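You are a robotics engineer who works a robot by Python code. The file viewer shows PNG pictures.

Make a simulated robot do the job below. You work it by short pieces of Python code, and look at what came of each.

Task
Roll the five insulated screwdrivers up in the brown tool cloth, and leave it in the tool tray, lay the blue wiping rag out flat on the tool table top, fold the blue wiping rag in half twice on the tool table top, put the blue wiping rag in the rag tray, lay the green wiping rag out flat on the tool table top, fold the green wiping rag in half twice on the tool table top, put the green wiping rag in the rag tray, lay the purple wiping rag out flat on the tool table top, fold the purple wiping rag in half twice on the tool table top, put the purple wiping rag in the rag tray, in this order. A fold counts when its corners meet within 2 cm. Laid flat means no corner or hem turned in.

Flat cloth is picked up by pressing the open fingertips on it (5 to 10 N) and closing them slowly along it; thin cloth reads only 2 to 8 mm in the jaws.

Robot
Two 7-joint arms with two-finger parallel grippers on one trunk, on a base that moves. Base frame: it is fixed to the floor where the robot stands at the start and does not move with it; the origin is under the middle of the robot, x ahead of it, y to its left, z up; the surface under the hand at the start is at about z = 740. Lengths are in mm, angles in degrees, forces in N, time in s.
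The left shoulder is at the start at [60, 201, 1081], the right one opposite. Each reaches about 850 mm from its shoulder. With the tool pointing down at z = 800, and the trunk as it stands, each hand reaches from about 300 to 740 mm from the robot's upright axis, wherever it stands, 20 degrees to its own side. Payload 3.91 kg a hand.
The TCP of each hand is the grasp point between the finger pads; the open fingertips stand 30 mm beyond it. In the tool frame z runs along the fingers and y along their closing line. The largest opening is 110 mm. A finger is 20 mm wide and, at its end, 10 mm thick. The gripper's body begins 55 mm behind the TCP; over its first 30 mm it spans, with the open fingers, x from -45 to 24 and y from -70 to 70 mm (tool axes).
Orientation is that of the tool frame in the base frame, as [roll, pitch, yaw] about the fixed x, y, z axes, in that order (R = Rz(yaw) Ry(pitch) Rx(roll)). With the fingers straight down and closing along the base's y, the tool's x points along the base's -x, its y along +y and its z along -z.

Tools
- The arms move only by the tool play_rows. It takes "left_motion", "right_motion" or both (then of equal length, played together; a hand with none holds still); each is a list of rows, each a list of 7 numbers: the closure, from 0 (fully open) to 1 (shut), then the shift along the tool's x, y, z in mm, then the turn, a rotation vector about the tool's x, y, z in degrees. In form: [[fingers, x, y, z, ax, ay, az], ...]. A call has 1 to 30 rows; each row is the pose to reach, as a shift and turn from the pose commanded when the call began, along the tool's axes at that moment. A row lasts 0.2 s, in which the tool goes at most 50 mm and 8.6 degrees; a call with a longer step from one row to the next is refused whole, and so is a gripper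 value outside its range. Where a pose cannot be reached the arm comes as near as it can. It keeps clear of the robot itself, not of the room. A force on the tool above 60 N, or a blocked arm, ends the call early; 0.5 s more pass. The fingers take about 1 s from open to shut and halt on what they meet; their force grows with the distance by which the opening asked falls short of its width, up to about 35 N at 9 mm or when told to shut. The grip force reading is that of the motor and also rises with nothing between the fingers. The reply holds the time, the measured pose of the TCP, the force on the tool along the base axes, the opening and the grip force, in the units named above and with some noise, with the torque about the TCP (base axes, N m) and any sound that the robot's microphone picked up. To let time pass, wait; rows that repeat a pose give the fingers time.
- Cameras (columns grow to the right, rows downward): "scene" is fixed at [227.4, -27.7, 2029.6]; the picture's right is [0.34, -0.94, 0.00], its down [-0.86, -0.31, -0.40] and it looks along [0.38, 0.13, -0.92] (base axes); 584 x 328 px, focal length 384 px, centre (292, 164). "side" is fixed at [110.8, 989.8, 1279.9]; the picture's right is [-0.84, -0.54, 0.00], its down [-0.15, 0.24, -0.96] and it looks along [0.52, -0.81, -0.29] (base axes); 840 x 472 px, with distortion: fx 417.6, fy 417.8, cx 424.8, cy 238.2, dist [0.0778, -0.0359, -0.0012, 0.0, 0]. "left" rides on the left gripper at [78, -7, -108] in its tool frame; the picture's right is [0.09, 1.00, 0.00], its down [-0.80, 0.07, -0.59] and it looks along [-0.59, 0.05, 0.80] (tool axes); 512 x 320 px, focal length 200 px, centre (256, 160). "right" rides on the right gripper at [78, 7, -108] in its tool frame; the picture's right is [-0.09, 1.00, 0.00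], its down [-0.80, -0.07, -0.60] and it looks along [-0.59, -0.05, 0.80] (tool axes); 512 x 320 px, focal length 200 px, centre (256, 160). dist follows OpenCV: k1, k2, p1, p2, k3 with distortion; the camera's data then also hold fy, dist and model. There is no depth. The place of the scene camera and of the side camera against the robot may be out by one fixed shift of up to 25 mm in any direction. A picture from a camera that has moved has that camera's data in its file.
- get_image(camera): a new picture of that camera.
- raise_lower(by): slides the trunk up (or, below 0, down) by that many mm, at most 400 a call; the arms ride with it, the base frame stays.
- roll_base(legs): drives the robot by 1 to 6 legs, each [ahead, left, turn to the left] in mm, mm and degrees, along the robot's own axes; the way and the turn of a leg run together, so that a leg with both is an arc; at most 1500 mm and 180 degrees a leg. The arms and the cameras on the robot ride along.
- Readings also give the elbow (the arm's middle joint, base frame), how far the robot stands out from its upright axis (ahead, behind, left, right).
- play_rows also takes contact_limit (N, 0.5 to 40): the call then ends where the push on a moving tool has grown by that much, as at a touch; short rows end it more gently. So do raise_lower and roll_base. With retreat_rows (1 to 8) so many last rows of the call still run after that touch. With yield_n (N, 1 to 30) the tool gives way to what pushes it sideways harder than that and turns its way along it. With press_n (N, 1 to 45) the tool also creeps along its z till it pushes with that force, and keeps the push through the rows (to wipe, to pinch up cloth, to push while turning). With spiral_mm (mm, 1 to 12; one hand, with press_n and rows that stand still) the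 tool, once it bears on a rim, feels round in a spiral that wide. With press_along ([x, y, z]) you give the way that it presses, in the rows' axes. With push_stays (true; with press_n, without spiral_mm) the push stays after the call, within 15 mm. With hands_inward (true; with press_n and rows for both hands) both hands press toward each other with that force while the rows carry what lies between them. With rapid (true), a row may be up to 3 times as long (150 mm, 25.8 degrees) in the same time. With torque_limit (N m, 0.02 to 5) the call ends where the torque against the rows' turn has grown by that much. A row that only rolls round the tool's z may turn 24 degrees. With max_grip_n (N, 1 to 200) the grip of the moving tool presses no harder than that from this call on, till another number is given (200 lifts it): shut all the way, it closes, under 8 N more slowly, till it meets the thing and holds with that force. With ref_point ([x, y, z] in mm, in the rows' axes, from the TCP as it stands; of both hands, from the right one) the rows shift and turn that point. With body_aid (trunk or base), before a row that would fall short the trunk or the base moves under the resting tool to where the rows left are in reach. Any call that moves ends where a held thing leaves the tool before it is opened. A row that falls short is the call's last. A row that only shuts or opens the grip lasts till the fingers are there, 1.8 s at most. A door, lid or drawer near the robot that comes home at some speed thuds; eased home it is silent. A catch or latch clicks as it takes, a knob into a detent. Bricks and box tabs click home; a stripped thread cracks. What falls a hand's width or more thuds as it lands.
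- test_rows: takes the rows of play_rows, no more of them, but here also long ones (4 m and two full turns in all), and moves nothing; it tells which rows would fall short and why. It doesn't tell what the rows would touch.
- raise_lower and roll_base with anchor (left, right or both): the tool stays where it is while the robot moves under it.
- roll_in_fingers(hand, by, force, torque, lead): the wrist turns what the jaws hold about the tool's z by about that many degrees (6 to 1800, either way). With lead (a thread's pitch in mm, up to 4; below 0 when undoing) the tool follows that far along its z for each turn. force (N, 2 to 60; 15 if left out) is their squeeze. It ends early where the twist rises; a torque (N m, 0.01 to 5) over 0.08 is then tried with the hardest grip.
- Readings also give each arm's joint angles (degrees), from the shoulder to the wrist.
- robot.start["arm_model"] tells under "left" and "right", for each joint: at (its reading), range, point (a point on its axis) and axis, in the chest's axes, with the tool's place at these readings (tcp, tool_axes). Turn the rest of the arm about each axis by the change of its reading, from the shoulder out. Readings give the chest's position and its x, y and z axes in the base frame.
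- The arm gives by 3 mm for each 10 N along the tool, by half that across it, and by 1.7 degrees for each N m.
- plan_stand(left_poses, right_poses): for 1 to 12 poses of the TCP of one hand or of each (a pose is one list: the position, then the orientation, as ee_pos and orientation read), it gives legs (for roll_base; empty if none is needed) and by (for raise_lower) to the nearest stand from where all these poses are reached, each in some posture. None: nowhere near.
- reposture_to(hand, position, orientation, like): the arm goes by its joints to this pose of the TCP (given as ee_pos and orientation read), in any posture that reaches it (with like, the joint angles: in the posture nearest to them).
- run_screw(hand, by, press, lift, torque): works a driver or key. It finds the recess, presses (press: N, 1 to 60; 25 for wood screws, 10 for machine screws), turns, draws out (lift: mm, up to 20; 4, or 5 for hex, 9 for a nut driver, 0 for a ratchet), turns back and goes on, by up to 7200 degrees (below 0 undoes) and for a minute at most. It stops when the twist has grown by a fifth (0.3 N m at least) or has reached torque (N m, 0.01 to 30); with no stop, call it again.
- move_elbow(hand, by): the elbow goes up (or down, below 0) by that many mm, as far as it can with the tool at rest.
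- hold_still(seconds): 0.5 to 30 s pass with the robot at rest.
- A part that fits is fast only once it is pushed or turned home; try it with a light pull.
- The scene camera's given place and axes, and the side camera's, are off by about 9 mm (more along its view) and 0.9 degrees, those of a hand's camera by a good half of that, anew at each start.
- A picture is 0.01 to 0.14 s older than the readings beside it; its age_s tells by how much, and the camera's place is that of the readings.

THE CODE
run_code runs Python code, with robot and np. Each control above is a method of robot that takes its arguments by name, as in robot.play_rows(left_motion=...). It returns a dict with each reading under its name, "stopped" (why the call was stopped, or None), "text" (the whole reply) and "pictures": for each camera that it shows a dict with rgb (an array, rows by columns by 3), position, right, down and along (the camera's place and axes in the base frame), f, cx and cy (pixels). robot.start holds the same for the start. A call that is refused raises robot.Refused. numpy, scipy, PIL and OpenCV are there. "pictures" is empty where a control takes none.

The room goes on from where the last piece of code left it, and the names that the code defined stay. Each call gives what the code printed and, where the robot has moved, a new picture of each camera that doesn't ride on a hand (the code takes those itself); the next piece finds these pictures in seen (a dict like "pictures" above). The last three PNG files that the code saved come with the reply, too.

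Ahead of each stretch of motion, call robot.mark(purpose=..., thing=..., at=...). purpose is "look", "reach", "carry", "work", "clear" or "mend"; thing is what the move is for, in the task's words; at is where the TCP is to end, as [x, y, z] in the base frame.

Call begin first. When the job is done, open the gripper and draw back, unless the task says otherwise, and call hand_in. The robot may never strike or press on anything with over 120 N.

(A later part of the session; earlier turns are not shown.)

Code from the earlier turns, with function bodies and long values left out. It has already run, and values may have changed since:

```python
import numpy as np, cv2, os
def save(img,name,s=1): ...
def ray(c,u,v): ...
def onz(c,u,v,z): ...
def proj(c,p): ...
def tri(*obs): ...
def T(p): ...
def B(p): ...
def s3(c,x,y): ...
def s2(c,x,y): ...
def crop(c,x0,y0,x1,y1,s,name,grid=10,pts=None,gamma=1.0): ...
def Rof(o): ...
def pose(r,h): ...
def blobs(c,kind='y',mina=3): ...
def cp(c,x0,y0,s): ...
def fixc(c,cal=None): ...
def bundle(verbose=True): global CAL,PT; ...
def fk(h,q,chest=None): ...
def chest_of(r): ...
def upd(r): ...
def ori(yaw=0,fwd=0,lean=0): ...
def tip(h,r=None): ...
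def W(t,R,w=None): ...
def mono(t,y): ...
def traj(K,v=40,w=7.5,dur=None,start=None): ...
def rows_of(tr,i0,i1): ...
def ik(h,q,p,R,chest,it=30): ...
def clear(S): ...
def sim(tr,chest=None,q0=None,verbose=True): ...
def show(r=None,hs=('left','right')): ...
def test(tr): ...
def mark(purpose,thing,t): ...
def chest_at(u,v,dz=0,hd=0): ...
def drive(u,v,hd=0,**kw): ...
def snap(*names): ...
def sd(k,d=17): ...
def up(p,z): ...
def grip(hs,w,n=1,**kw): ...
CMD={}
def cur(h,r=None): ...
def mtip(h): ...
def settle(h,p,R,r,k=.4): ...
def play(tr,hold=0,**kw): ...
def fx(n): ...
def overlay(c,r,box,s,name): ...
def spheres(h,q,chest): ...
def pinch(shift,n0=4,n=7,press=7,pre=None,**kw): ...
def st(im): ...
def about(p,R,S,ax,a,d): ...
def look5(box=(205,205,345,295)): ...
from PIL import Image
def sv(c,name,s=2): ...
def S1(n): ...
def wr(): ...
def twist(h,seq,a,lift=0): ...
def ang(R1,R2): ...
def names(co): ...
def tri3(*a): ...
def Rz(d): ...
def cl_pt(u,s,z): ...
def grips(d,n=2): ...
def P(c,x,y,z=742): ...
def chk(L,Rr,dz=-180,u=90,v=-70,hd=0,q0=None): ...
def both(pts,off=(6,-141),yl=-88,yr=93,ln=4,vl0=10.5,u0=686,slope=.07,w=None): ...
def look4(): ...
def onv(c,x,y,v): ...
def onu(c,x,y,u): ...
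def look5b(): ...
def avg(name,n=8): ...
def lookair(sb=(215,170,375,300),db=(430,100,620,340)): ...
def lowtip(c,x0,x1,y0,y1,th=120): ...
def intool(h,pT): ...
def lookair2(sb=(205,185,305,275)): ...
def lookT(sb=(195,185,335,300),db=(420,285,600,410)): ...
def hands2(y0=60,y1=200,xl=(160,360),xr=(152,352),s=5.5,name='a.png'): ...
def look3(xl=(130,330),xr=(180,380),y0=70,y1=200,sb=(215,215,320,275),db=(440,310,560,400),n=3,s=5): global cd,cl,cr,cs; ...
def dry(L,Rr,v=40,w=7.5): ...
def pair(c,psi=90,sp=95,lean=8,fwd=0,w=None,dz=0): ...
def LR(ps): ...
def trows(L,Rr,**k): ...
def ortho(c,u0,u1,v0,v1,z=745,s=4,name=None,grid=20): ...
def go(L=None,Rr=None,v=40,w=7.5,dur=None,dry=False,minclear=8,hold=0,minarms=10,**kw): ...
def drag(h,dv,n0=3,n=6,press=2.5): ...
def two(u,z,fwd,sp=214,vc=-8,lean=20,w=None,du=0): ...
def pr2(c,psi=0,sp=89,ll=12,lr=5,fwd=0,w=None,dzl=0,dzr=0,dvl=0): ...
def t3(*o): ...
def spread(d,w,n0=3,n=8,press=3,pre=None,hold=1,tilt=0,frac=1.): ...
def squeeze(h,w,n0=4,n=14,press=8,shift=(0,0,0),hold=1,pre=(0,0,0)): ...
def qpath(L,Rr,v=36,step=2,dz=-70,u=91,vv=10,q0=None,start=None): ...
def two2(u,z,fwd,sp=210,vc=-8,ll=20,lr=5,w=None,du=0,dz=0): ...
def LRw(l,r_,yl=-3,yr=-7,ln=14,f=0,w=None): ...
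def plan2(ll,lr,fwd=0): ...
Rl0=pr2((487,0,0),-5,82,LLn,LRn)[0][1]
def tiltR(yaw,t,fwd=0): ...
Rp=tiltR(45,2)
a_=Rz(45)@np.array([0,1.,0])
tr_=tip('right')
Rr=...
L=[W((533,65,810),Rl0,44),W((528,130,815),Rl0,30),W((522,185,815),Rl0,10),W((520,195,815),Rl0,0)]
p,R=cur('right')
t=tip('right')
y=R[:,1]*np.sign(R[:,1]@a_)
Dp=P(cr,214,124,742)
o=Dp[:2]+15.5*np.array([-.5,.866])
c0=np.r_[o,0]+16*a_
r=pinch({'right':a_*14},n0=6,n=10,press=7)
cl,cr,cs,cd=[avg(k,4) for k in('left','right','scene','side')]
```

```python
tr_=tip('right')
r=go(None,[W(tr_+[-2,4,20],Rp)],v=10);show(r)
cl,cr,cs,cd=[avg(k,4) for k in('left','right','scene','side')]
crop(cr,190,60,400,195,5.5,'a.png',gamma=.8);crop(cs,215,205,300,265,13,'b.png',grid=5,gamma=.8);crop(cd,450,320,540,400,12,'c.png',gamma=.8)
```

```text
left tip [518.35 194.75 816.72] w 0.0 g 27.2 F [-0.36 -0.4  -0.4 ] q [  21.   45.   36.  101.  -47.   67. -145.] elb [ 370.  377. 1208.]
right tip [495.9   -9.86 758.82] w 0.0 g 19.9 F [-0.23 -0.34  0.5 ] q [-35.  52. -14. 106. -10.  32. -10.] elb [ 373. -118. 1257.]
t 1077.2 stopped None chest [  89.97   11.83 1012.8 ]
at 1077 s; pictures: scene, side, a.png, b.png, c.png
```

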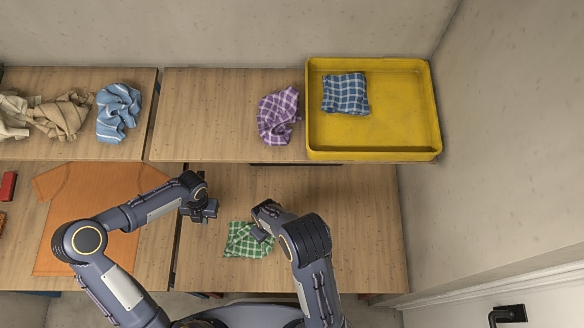

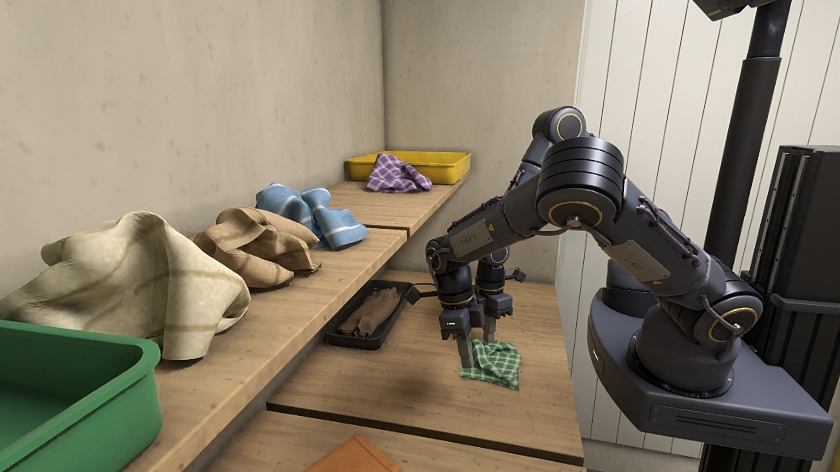

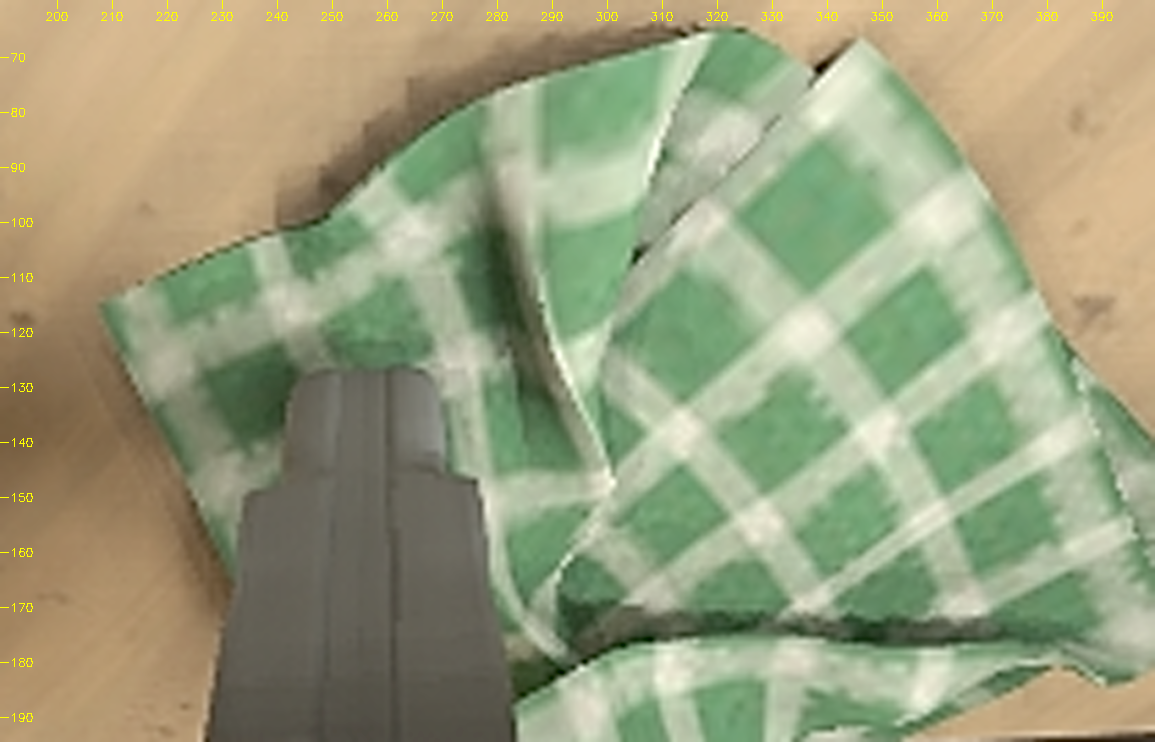

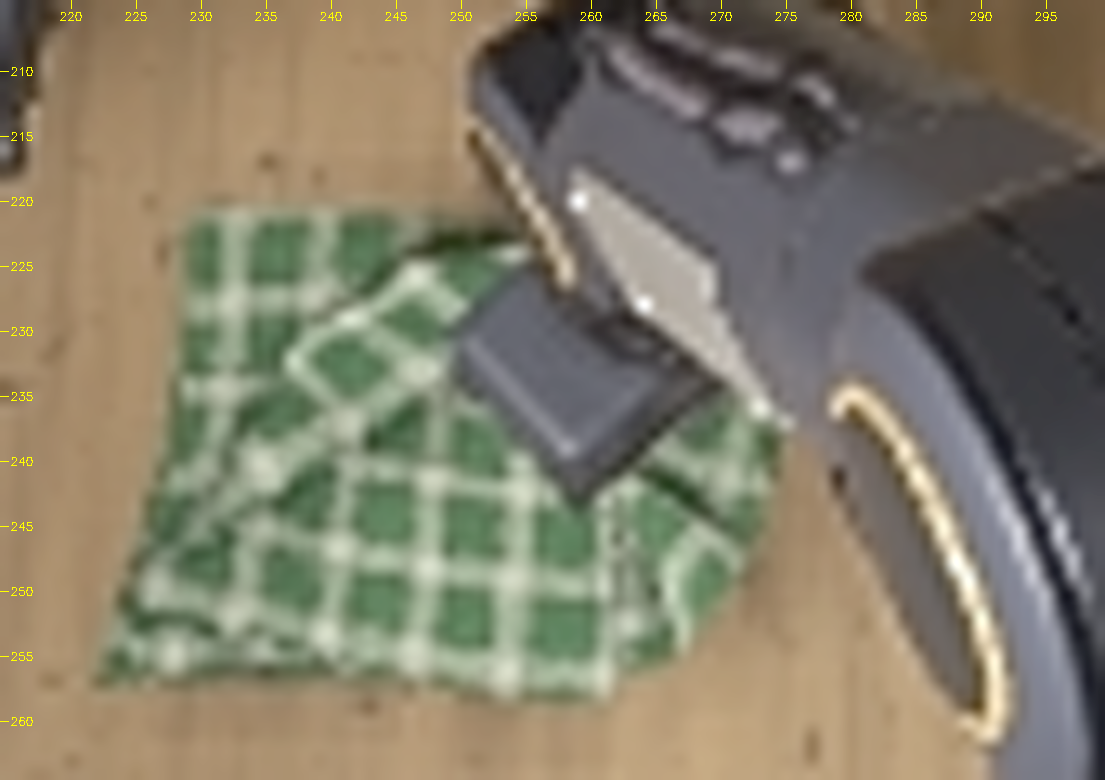

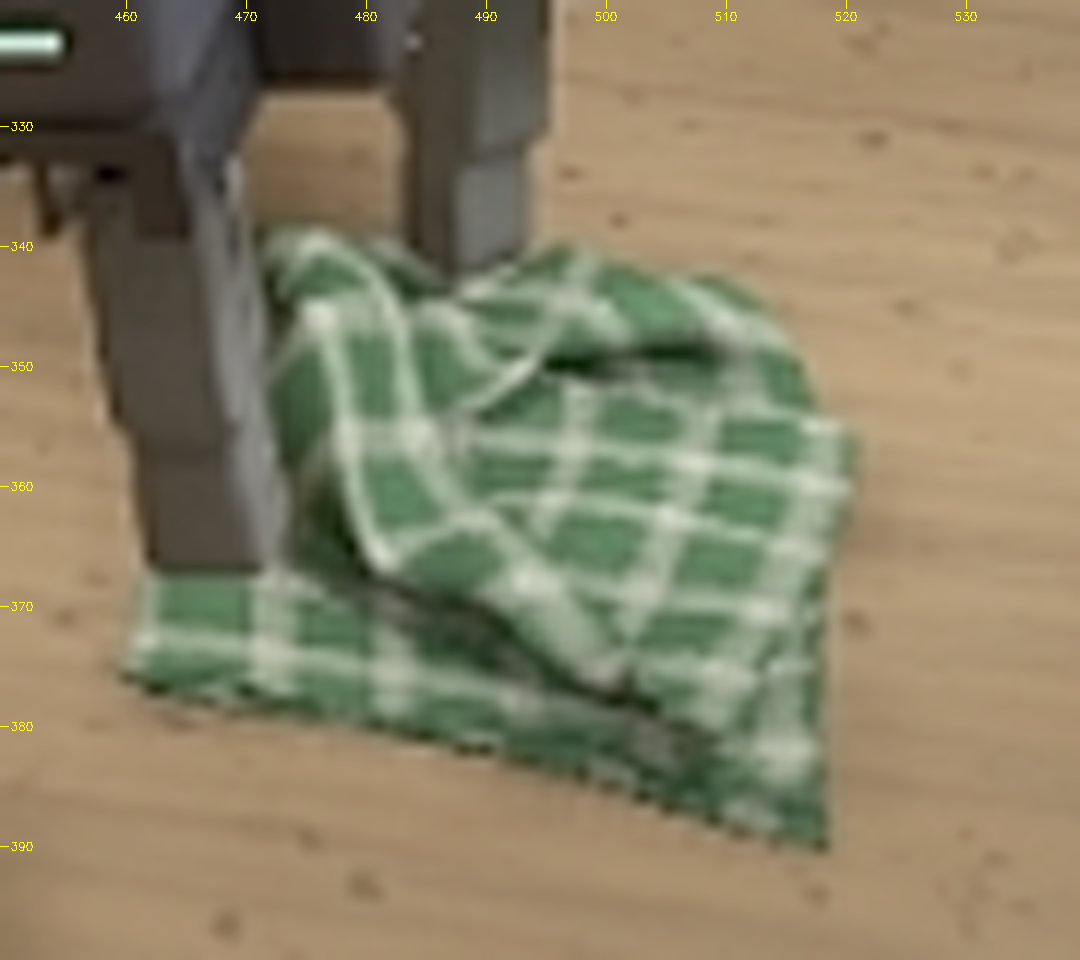

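```python
for p,z in[((208,115),742),((245,100),742),((262,88),750),((280,76),755),((318,65),755),((232,165),743),((346,67),748),((300,120),750),((290,120),760),((300,148),760)]: print(p,P(cr,*p,z))
print(t3((cr,280,76),(cd,498,340.5)),t3((cr,316,66),(cd,507,343)))
a=ortho(cr,400,570,-80,60,z=745,s=6);b=ortho(cs,400,570,-80,60,z=745,s=6)
Image.fromarray(np.hstack([a,b])).save('a.png')
```

```text
(208, 115) [509.6 -47.9 742. ]
(245, 100) [480.8 -32.6 742. ]
(262, 88) [464.1 -30.4 750. ]
(280, 76) [449.6 -27.6 755. ]
(318, 65) [428.7 -13.3 755. ]
(232, 165) [537.8  -3.  743. ]
(346, 67) [416.5   5.3 748. ]
(300, 120) [463.4   9.2 750. ]
(290, 120) [466.3  -1.7 760. ]
(300, 148) [478.2  22.4 760. ]
(array([460.7, -26.8, 752.6]), [10.8, 10.8]) (array([439.7, -14.5, 757.5]), [9.6, 9.6])
at 1077 s; pictures: a.png
```

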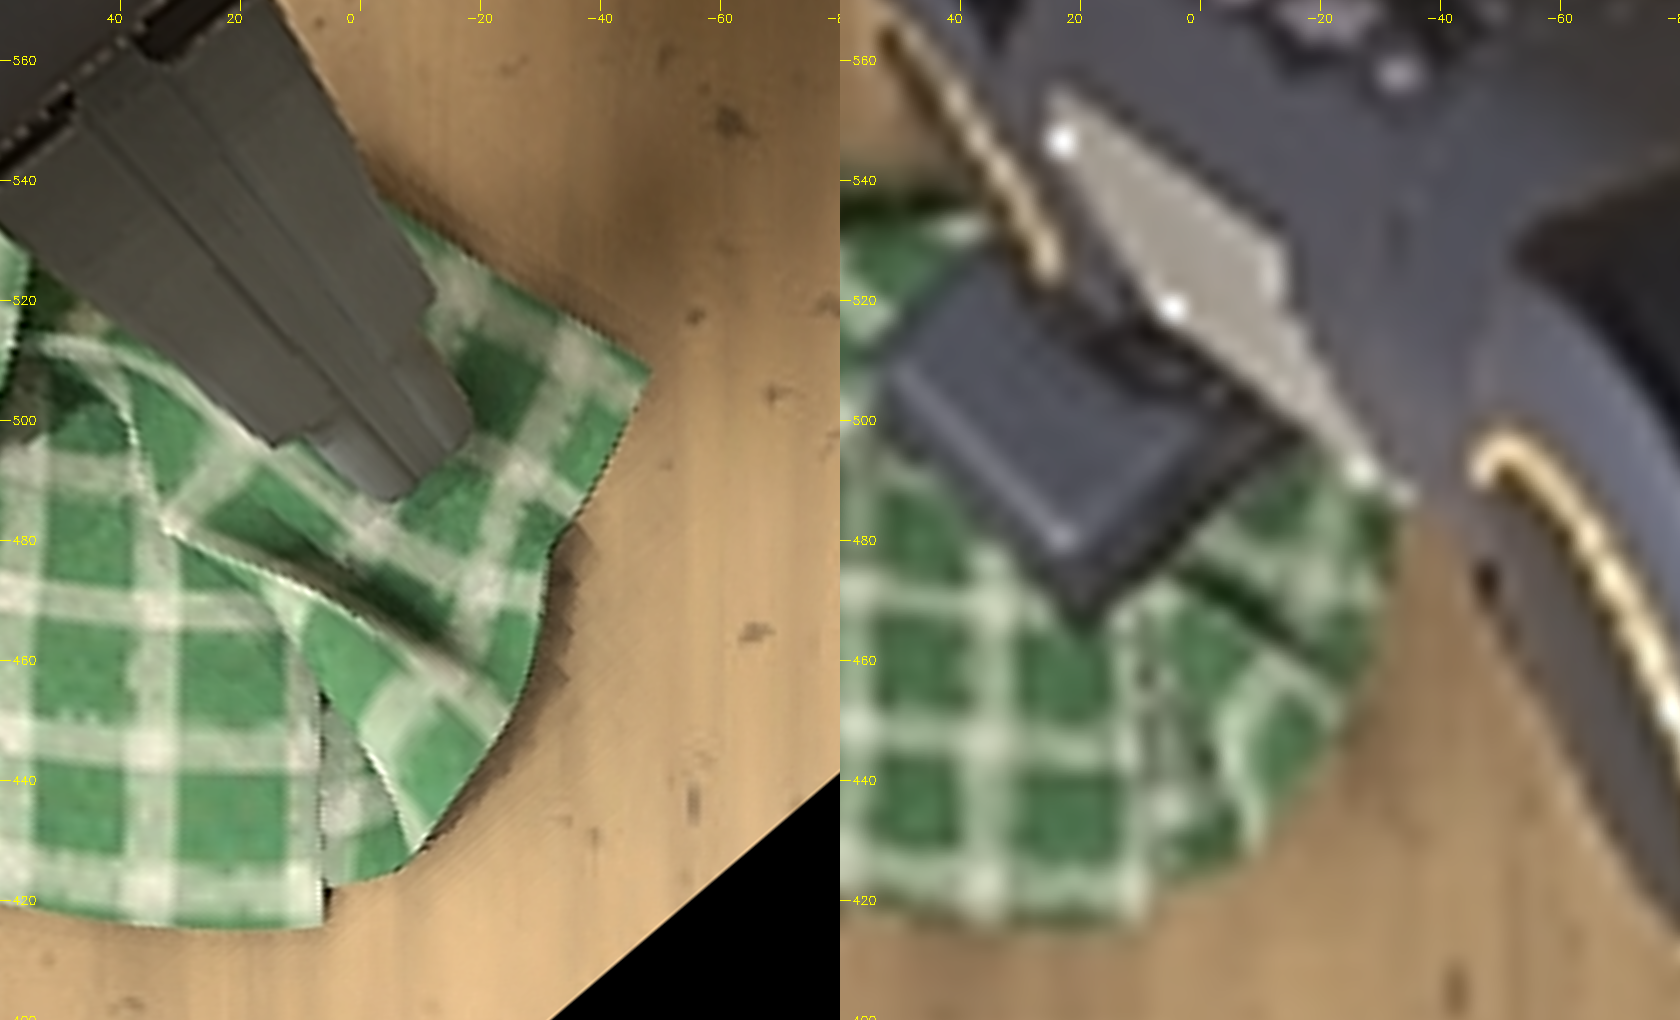

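```python
yw=67.5;a_=Rz(yw)@np.array([0,1.,0]);Rp=tiltR(yw,1)
c0=np.array([486.5,-20.8,0])
Rr=[W((492,-16,772),tiltR(55,1),30),W(c0+[0,0,768],Rp,48),W(c0+[0,0,749],Rp,48)]
dry(None,Rr,v=12)
mark('mend','green wiping rag',c0+a_*20+[0,0,772])
r=go(None,Rr,v=[12,10,9],w=6);show(r)
cr=avg('right',4);crop(cr,190,60,400,195,5.5,'a.png',gamma=.8)
print(P(cr,208,115,742))
```

```text
sim right rows 6 clear (88, 'body-table', 6) ikerr 0.2 q [-31.  52. -10. 109. -19.  30. -26.] elbow [ 377. -129. 1255.]
 arms (75, 'body/body', 0)
left tip [518.44 194.71 816.62] w 0.0 g 27.3 F [-0.95  0.02 -0.5 ] q [  21.   45.   36.  101.  -47.   67. -145.] elb [ 370.  377. 1208.]
right tip [485.03 -19.37 747.01] w 47.4 g 0.1 F [ 0.59 -0.42  0.5 ] q [-31.  52. -10. 109. -19.  30. -25.] elb [ 380. -133. 1256.]
t 1079.3 stopped None chest [  90.06   11.8  1012.8 ]
[509.1 -53.6 742. ]
at 1079 s; pictures: scene, side, a.png
```

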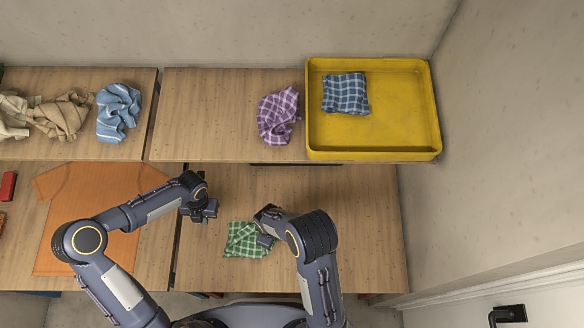

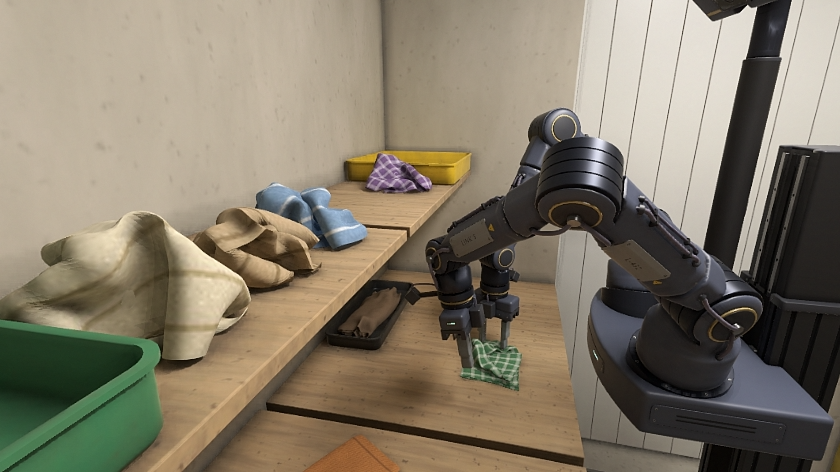

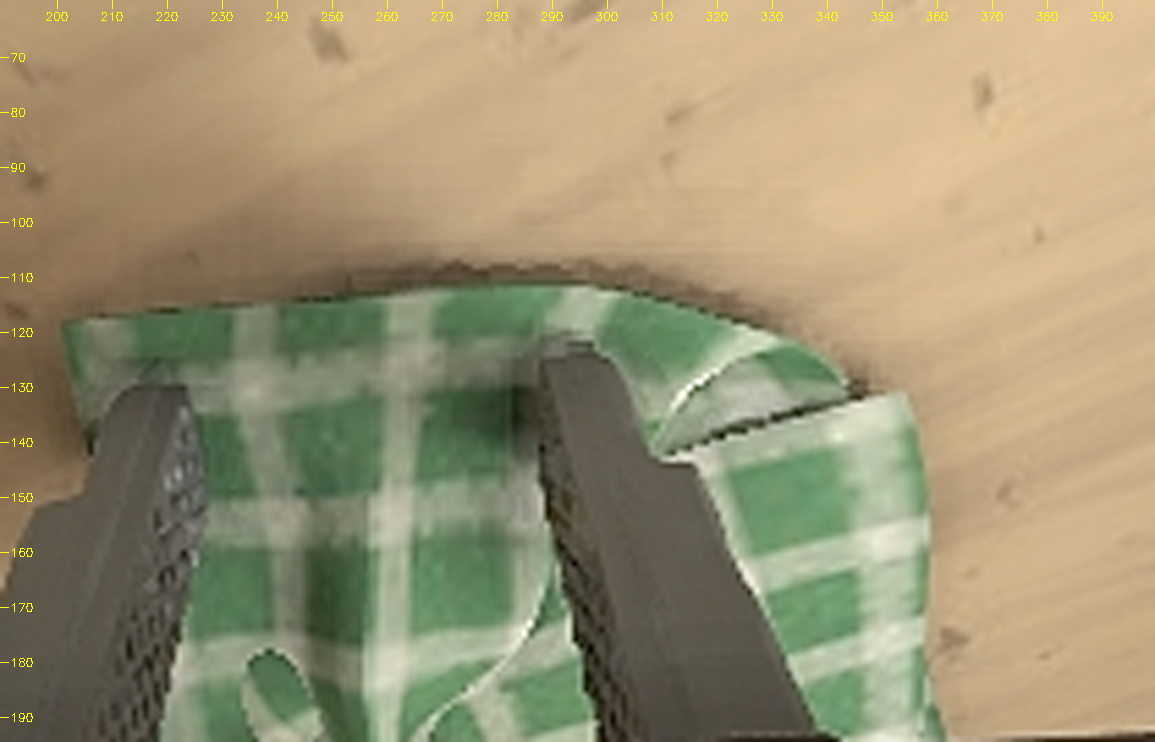

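```python
print(P(cr,201,118,742))
r=pinch({'right':a_*15},n0=5,n=13,press=7,pre={'right':-a_*2});show()
cl,cr,cs,cd=[avg(k,4) for k in('left','right','scene','side')]
crop(cr,190,60,400,195,5.5,'a.png',gamma=.8);crop(cs,215,205,300,265,13,'b.png',grid=5,gamma=.8);crop(cd,450,320,540,400,12,'c.png',gamma=.8)
```

```text
[515.1 -54.1 742. ]
left tip [518.31 194.65 816.62] w 0.0 g 26.5 F [0.23 0.34 1.8 ] q [  21.   45.   36.  101.  -47.   67. -145.] elb [ 370.  377. 1208.]
right tip [475.92 -15.17 741.81] w 2.7 g 15.0 F [ 1.02 -1.32  5.5 ] q [-33.  53. -10. 110. -19.  28. -24.] elb [ 379. -121. 1254.]
t 1083.5 stopped None chest [  89.93   11.74 1012.8 ]
at 1084 s; pictures: scene, side, a.png, b.png, c.png
```

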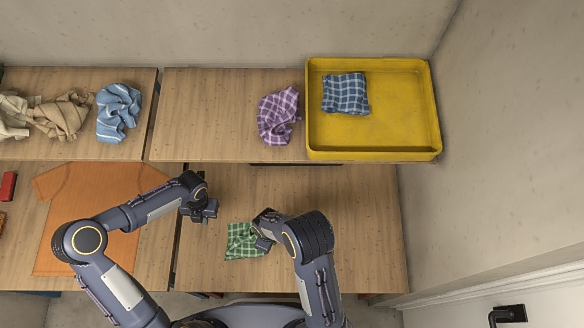

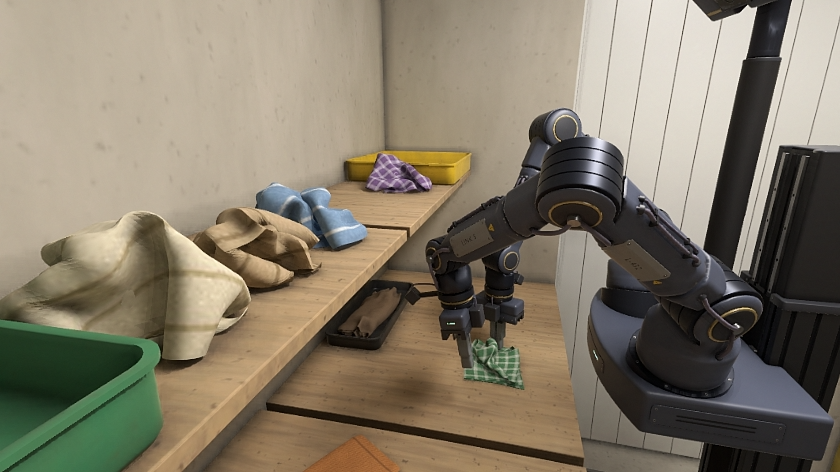

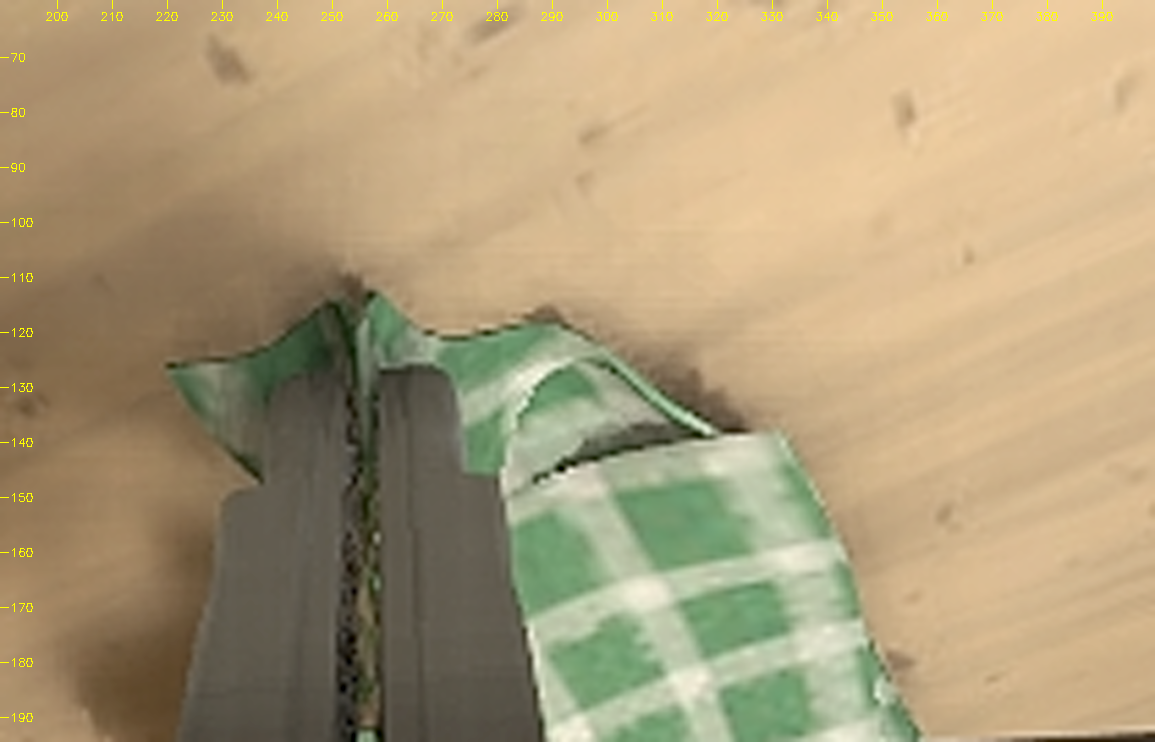

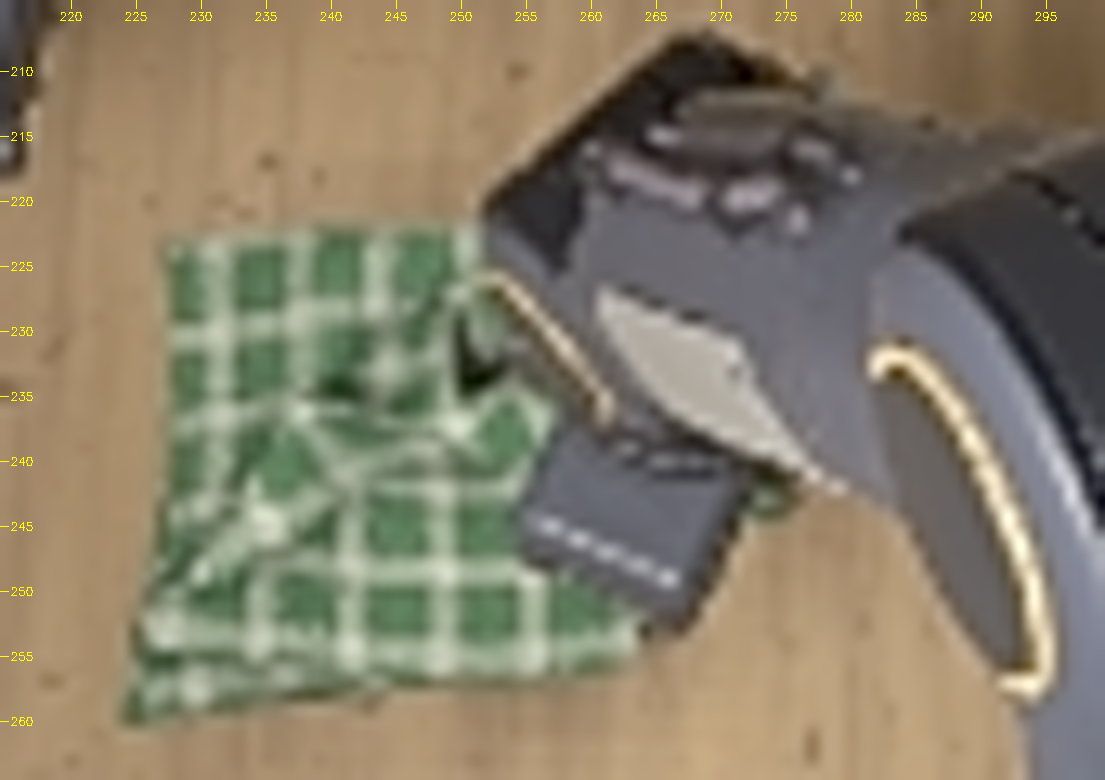

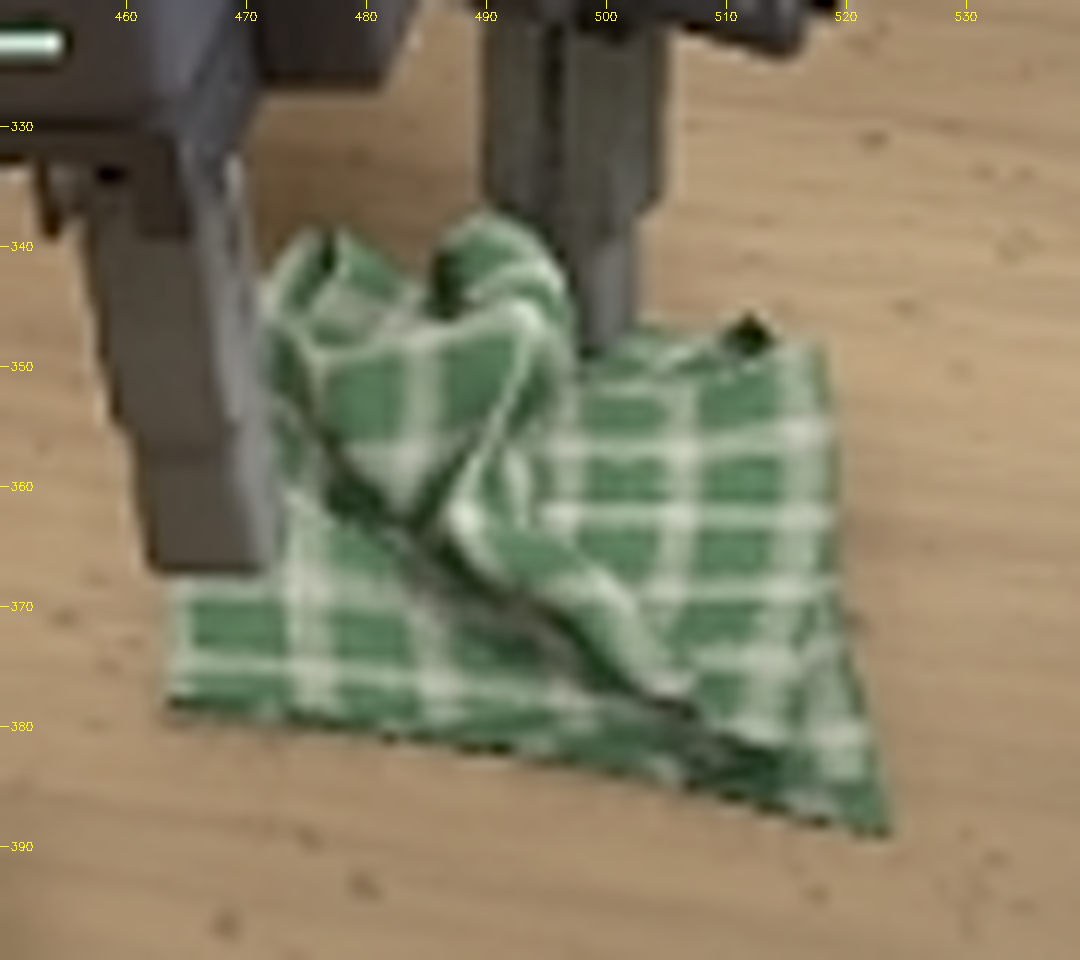

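```python
print(P(cs,224,260,741),P(cd,523.7,389,741),P(cs,227.5,223,744),P(cr,332,138,748))
Rr=[W((475,-13,757),tiltR(65,0)),W((469,1,781),tiltR(52,0,2)),W((455,25,796),tiltR(34,0,4)),W((442,50,785),tiltR(17,0,5)),W((435,65,767),tiltR(7,0,6)),W((433,69,756),tiltR(4,0,6))]
dry(None,Rr,v=12)
mark('mend','green wiping rag',(433,69,786))
r=go(None,Rr,v=[10,13,13,13,11,8],w=6);show(r)
cl,cr,cs,cd=[avg(k,4) for k in('left','right','scene','side')]
crop(cr,160,70,380,205,5.2,'a.png',gamma=.8);crop(cl,280,60,480,200,5.5,'b.png',gamma=.8);crop(cd,450,320,540,400,12,'c.png',gamma=.8)
```

```text
[410.  133.9 741. ] [408.2 133.8 741. ] [535.  131.3 744. ] [422.8   8.  748. ]
 sim right rows 13 clear (81, 'body-table', 0) ikerr 0.3 q [-62.  58. -25. 112.   8.  23.  35.] elbow [ 284.  -11. 1265.]
 arms (46, 'body/body', 10)
left tip [518.19 194.91 816.62] w 0.0 g 27.8 F [-0.48 -0.46 -0.4 ] q [  21.   45.   36.  101.  -47.   67. -145.] elb [ 370.  377. 1208.]
right tip [429.82  69.17 753.66] w 2.7 g 15.0 F [0.83 0.55 0.9 ] q [-63.  59. -24. 112.   7.  22.  35.] elb [ 286.  -10. 1264.]
t 1087.0 stopped None chest [  89.81   12.   1012.8 ]
at 1087 s; pictures: scene, side, a.png, b.png, c.png
```

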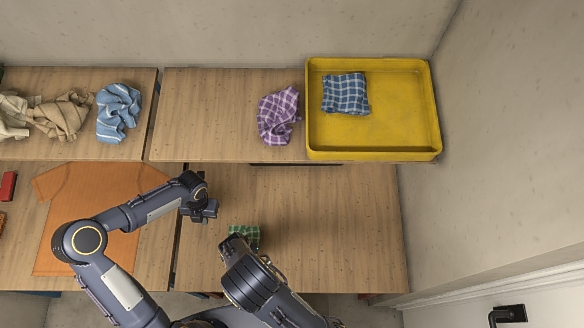

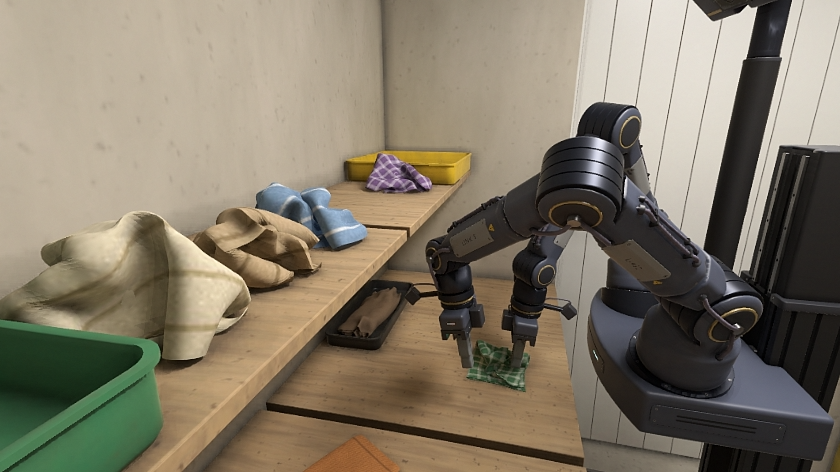

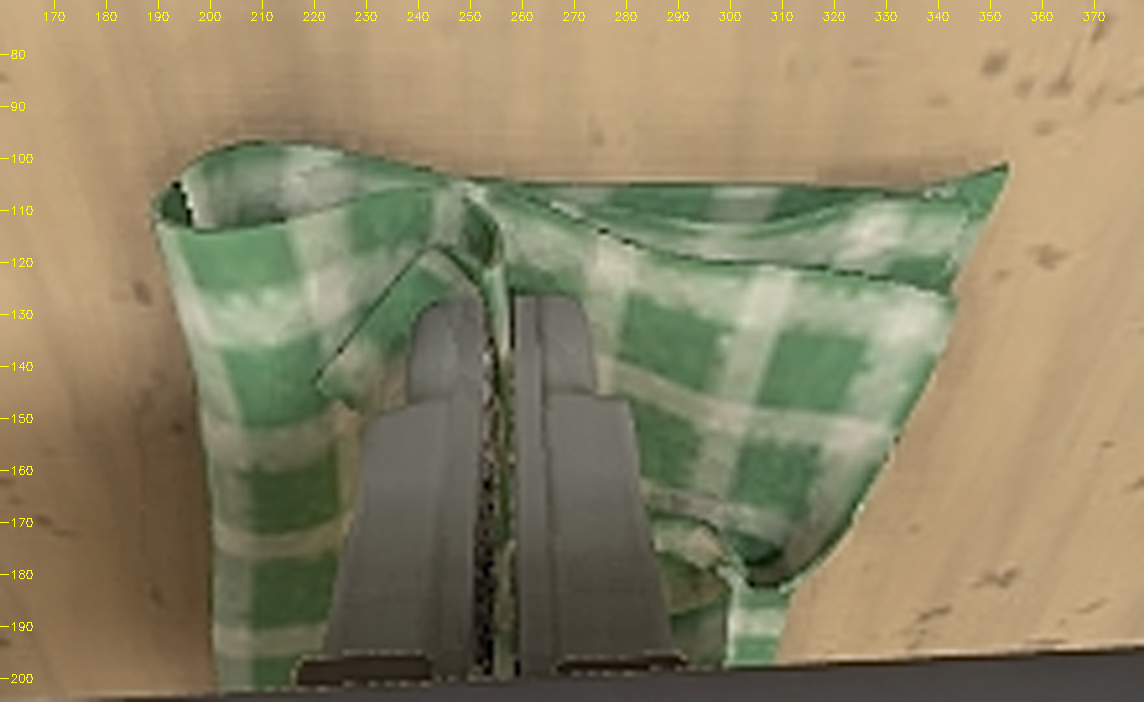

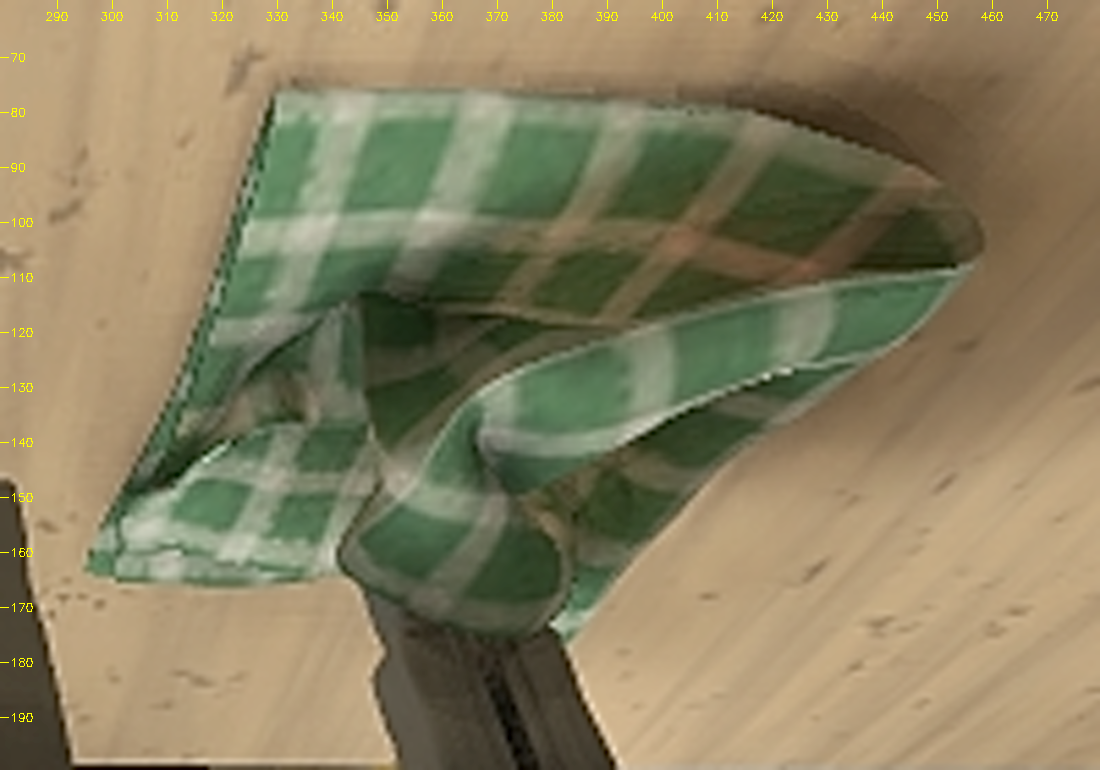

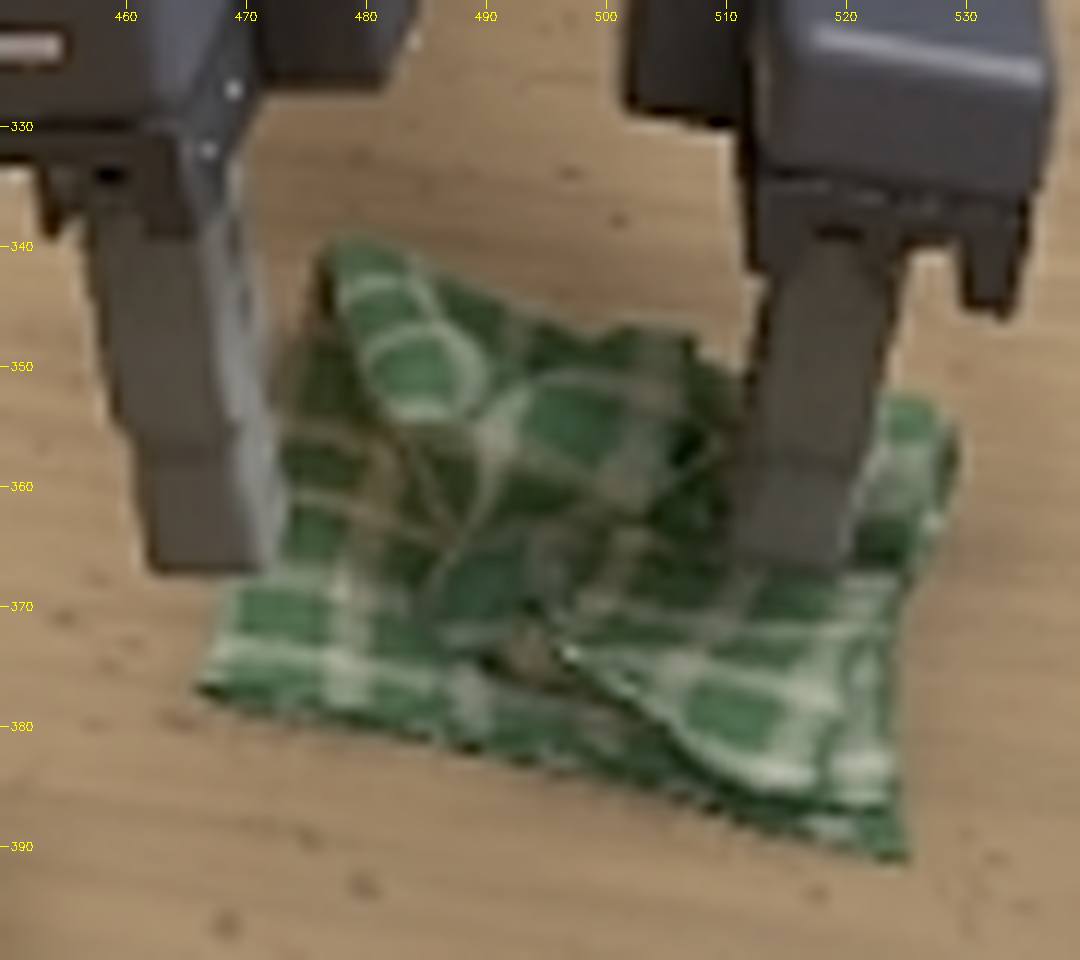

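```python
cl,cr,cs,cd=[avg(k,10) for k in('left','right','scene','side')]
for a,b in[((352,147),(491,356)),((345,113),(484.5,372)),((368,138),(484,354)),((456,108),(477,340)),((360,172),(504,352)),((342,160),(495,350.5)),((400,119),(480,349)),((330,77),(466,377))]:
    print(a,b,t3((cl,*a),(cd,*b)))
print('NL',P(cr,353,101,741),P(cr,343,127,747),'B',P(cr,190,112,750))
crop(cl,300,95,420,185,9.5,'a.png',gamma=.7,grid=5);crop(cd,470,333,522,388,20,'c.png',gamma=.6,grid=5);crop(cs,218,212,275,262,19,'b.png',gamma=.6,grid=5)
```

```text
(352, 147) (491, 356) (array([480.8,  98.8, 783.7]), [1.7, 1.7])
(345, 113) (484.5, 372) (array([493. ,  98.2, 742.3]), [1.1, 1.1])
(368, 138) (484, 354) (array([495.4,  90.4, 783.6]), [0.8, 0.8])
(456, 108) (477, 340) (array([519.2,  18. , 772.3]), [0.8, 0.8])
(360, 172) (504, 352) (array([453.2,  84. , 790.6]), [0.1, 0.1])
(342, 160) (495, 350.5) (array([474.3, 109. , 800.1]), [5.8, 5.8])
(400, 119) (480, 349) (array([508.1,  61.9, 774.9]), [1.7, 1.7])
(330, 77) (466, 377) (array([531. , 123.9, 740.4]), [1.7, 1.7])
NL [403.3 139.7 741. ] [422.  135.7 747. ] B [406.6  20.6 750. ]
at 1087 s; pictures: a.png, c.png, b.png
```

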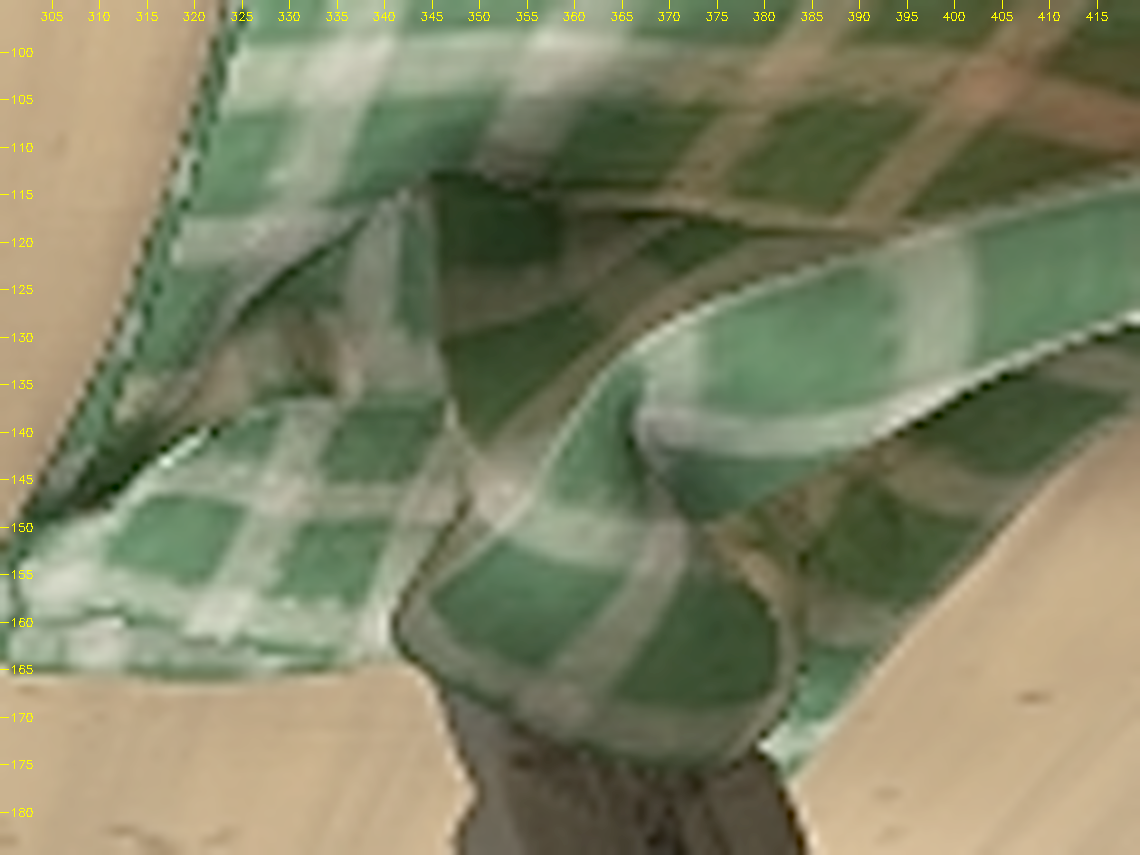

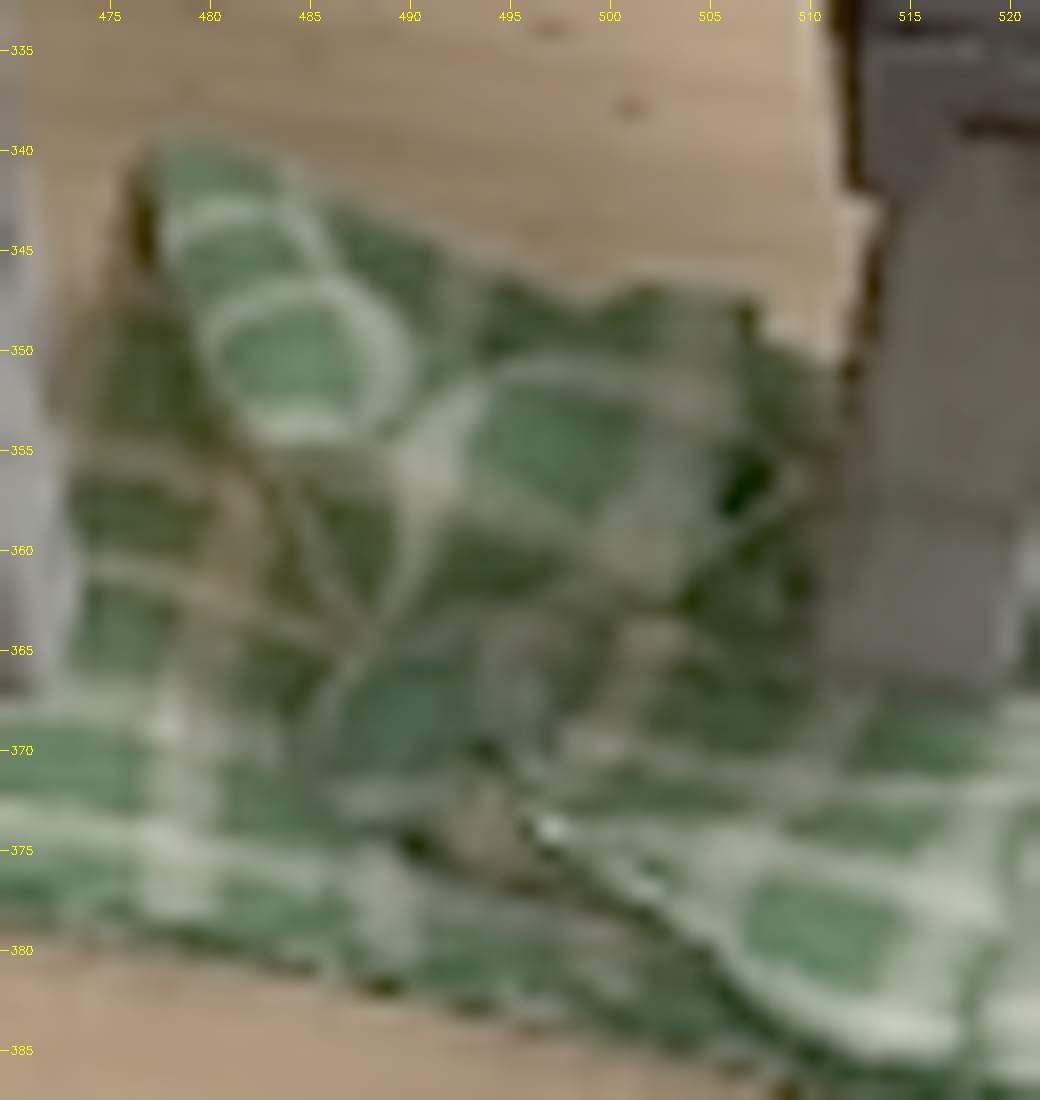

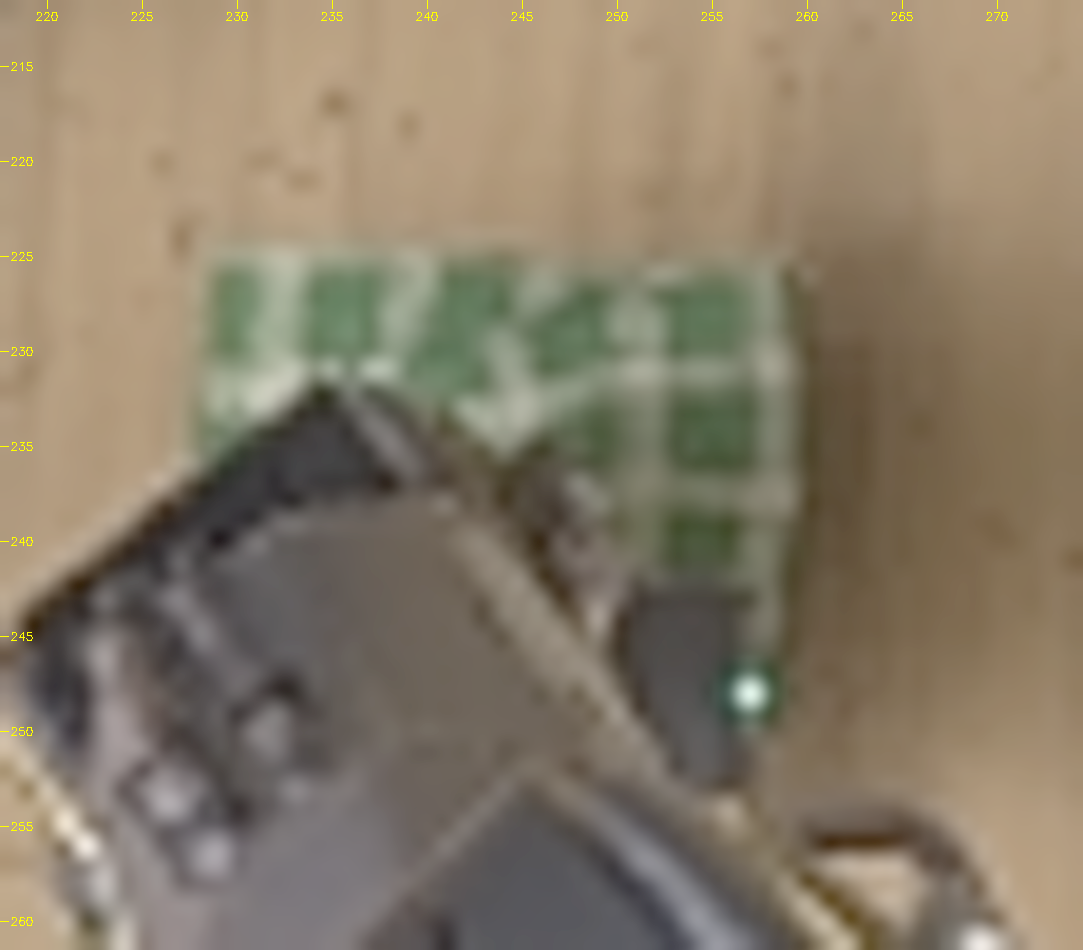

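```python
Rr0=tiltR(4,0,6)
r=grips({'right':20},n=2)
r=go(None,[W((431,70,783),Rr0,20),W((431,45,792),Rr0,4)],v=13);show(r)
cl,cr,cs,cd=[avg(k,5) for k in('left','right','scene','side')]
crop(cr,180,70,380,200,5.6,'a.png',gamma=.8);crop(cl,280,60,480,200,5.5,'b.png',gamma=.8);crop(cd,450,320,540,400,12,'c.png',gamma=.8)
```

```text
left tip [518.25 194.78 816.62] w 0.0 g 27.6 F [0.17 0.79 0.6 ] q [  21.   45.   36.  101.  -47.   67. -145.] elb [ 370.  377. 1208.]
right tip [428.36  46.42 791.15] w 5.0 g 0.1 F [ 0.67  0.4  -0.2 ] q [-64.  51. -27. 116.   6.  26.  34.] elb [ 268.  -42. 1289.]
t 1090.5 stopped None chest [  89.78   11.9  1012.8 ]
at 1091 s; pictures: scene, side, a.png, b.png, c.png
```

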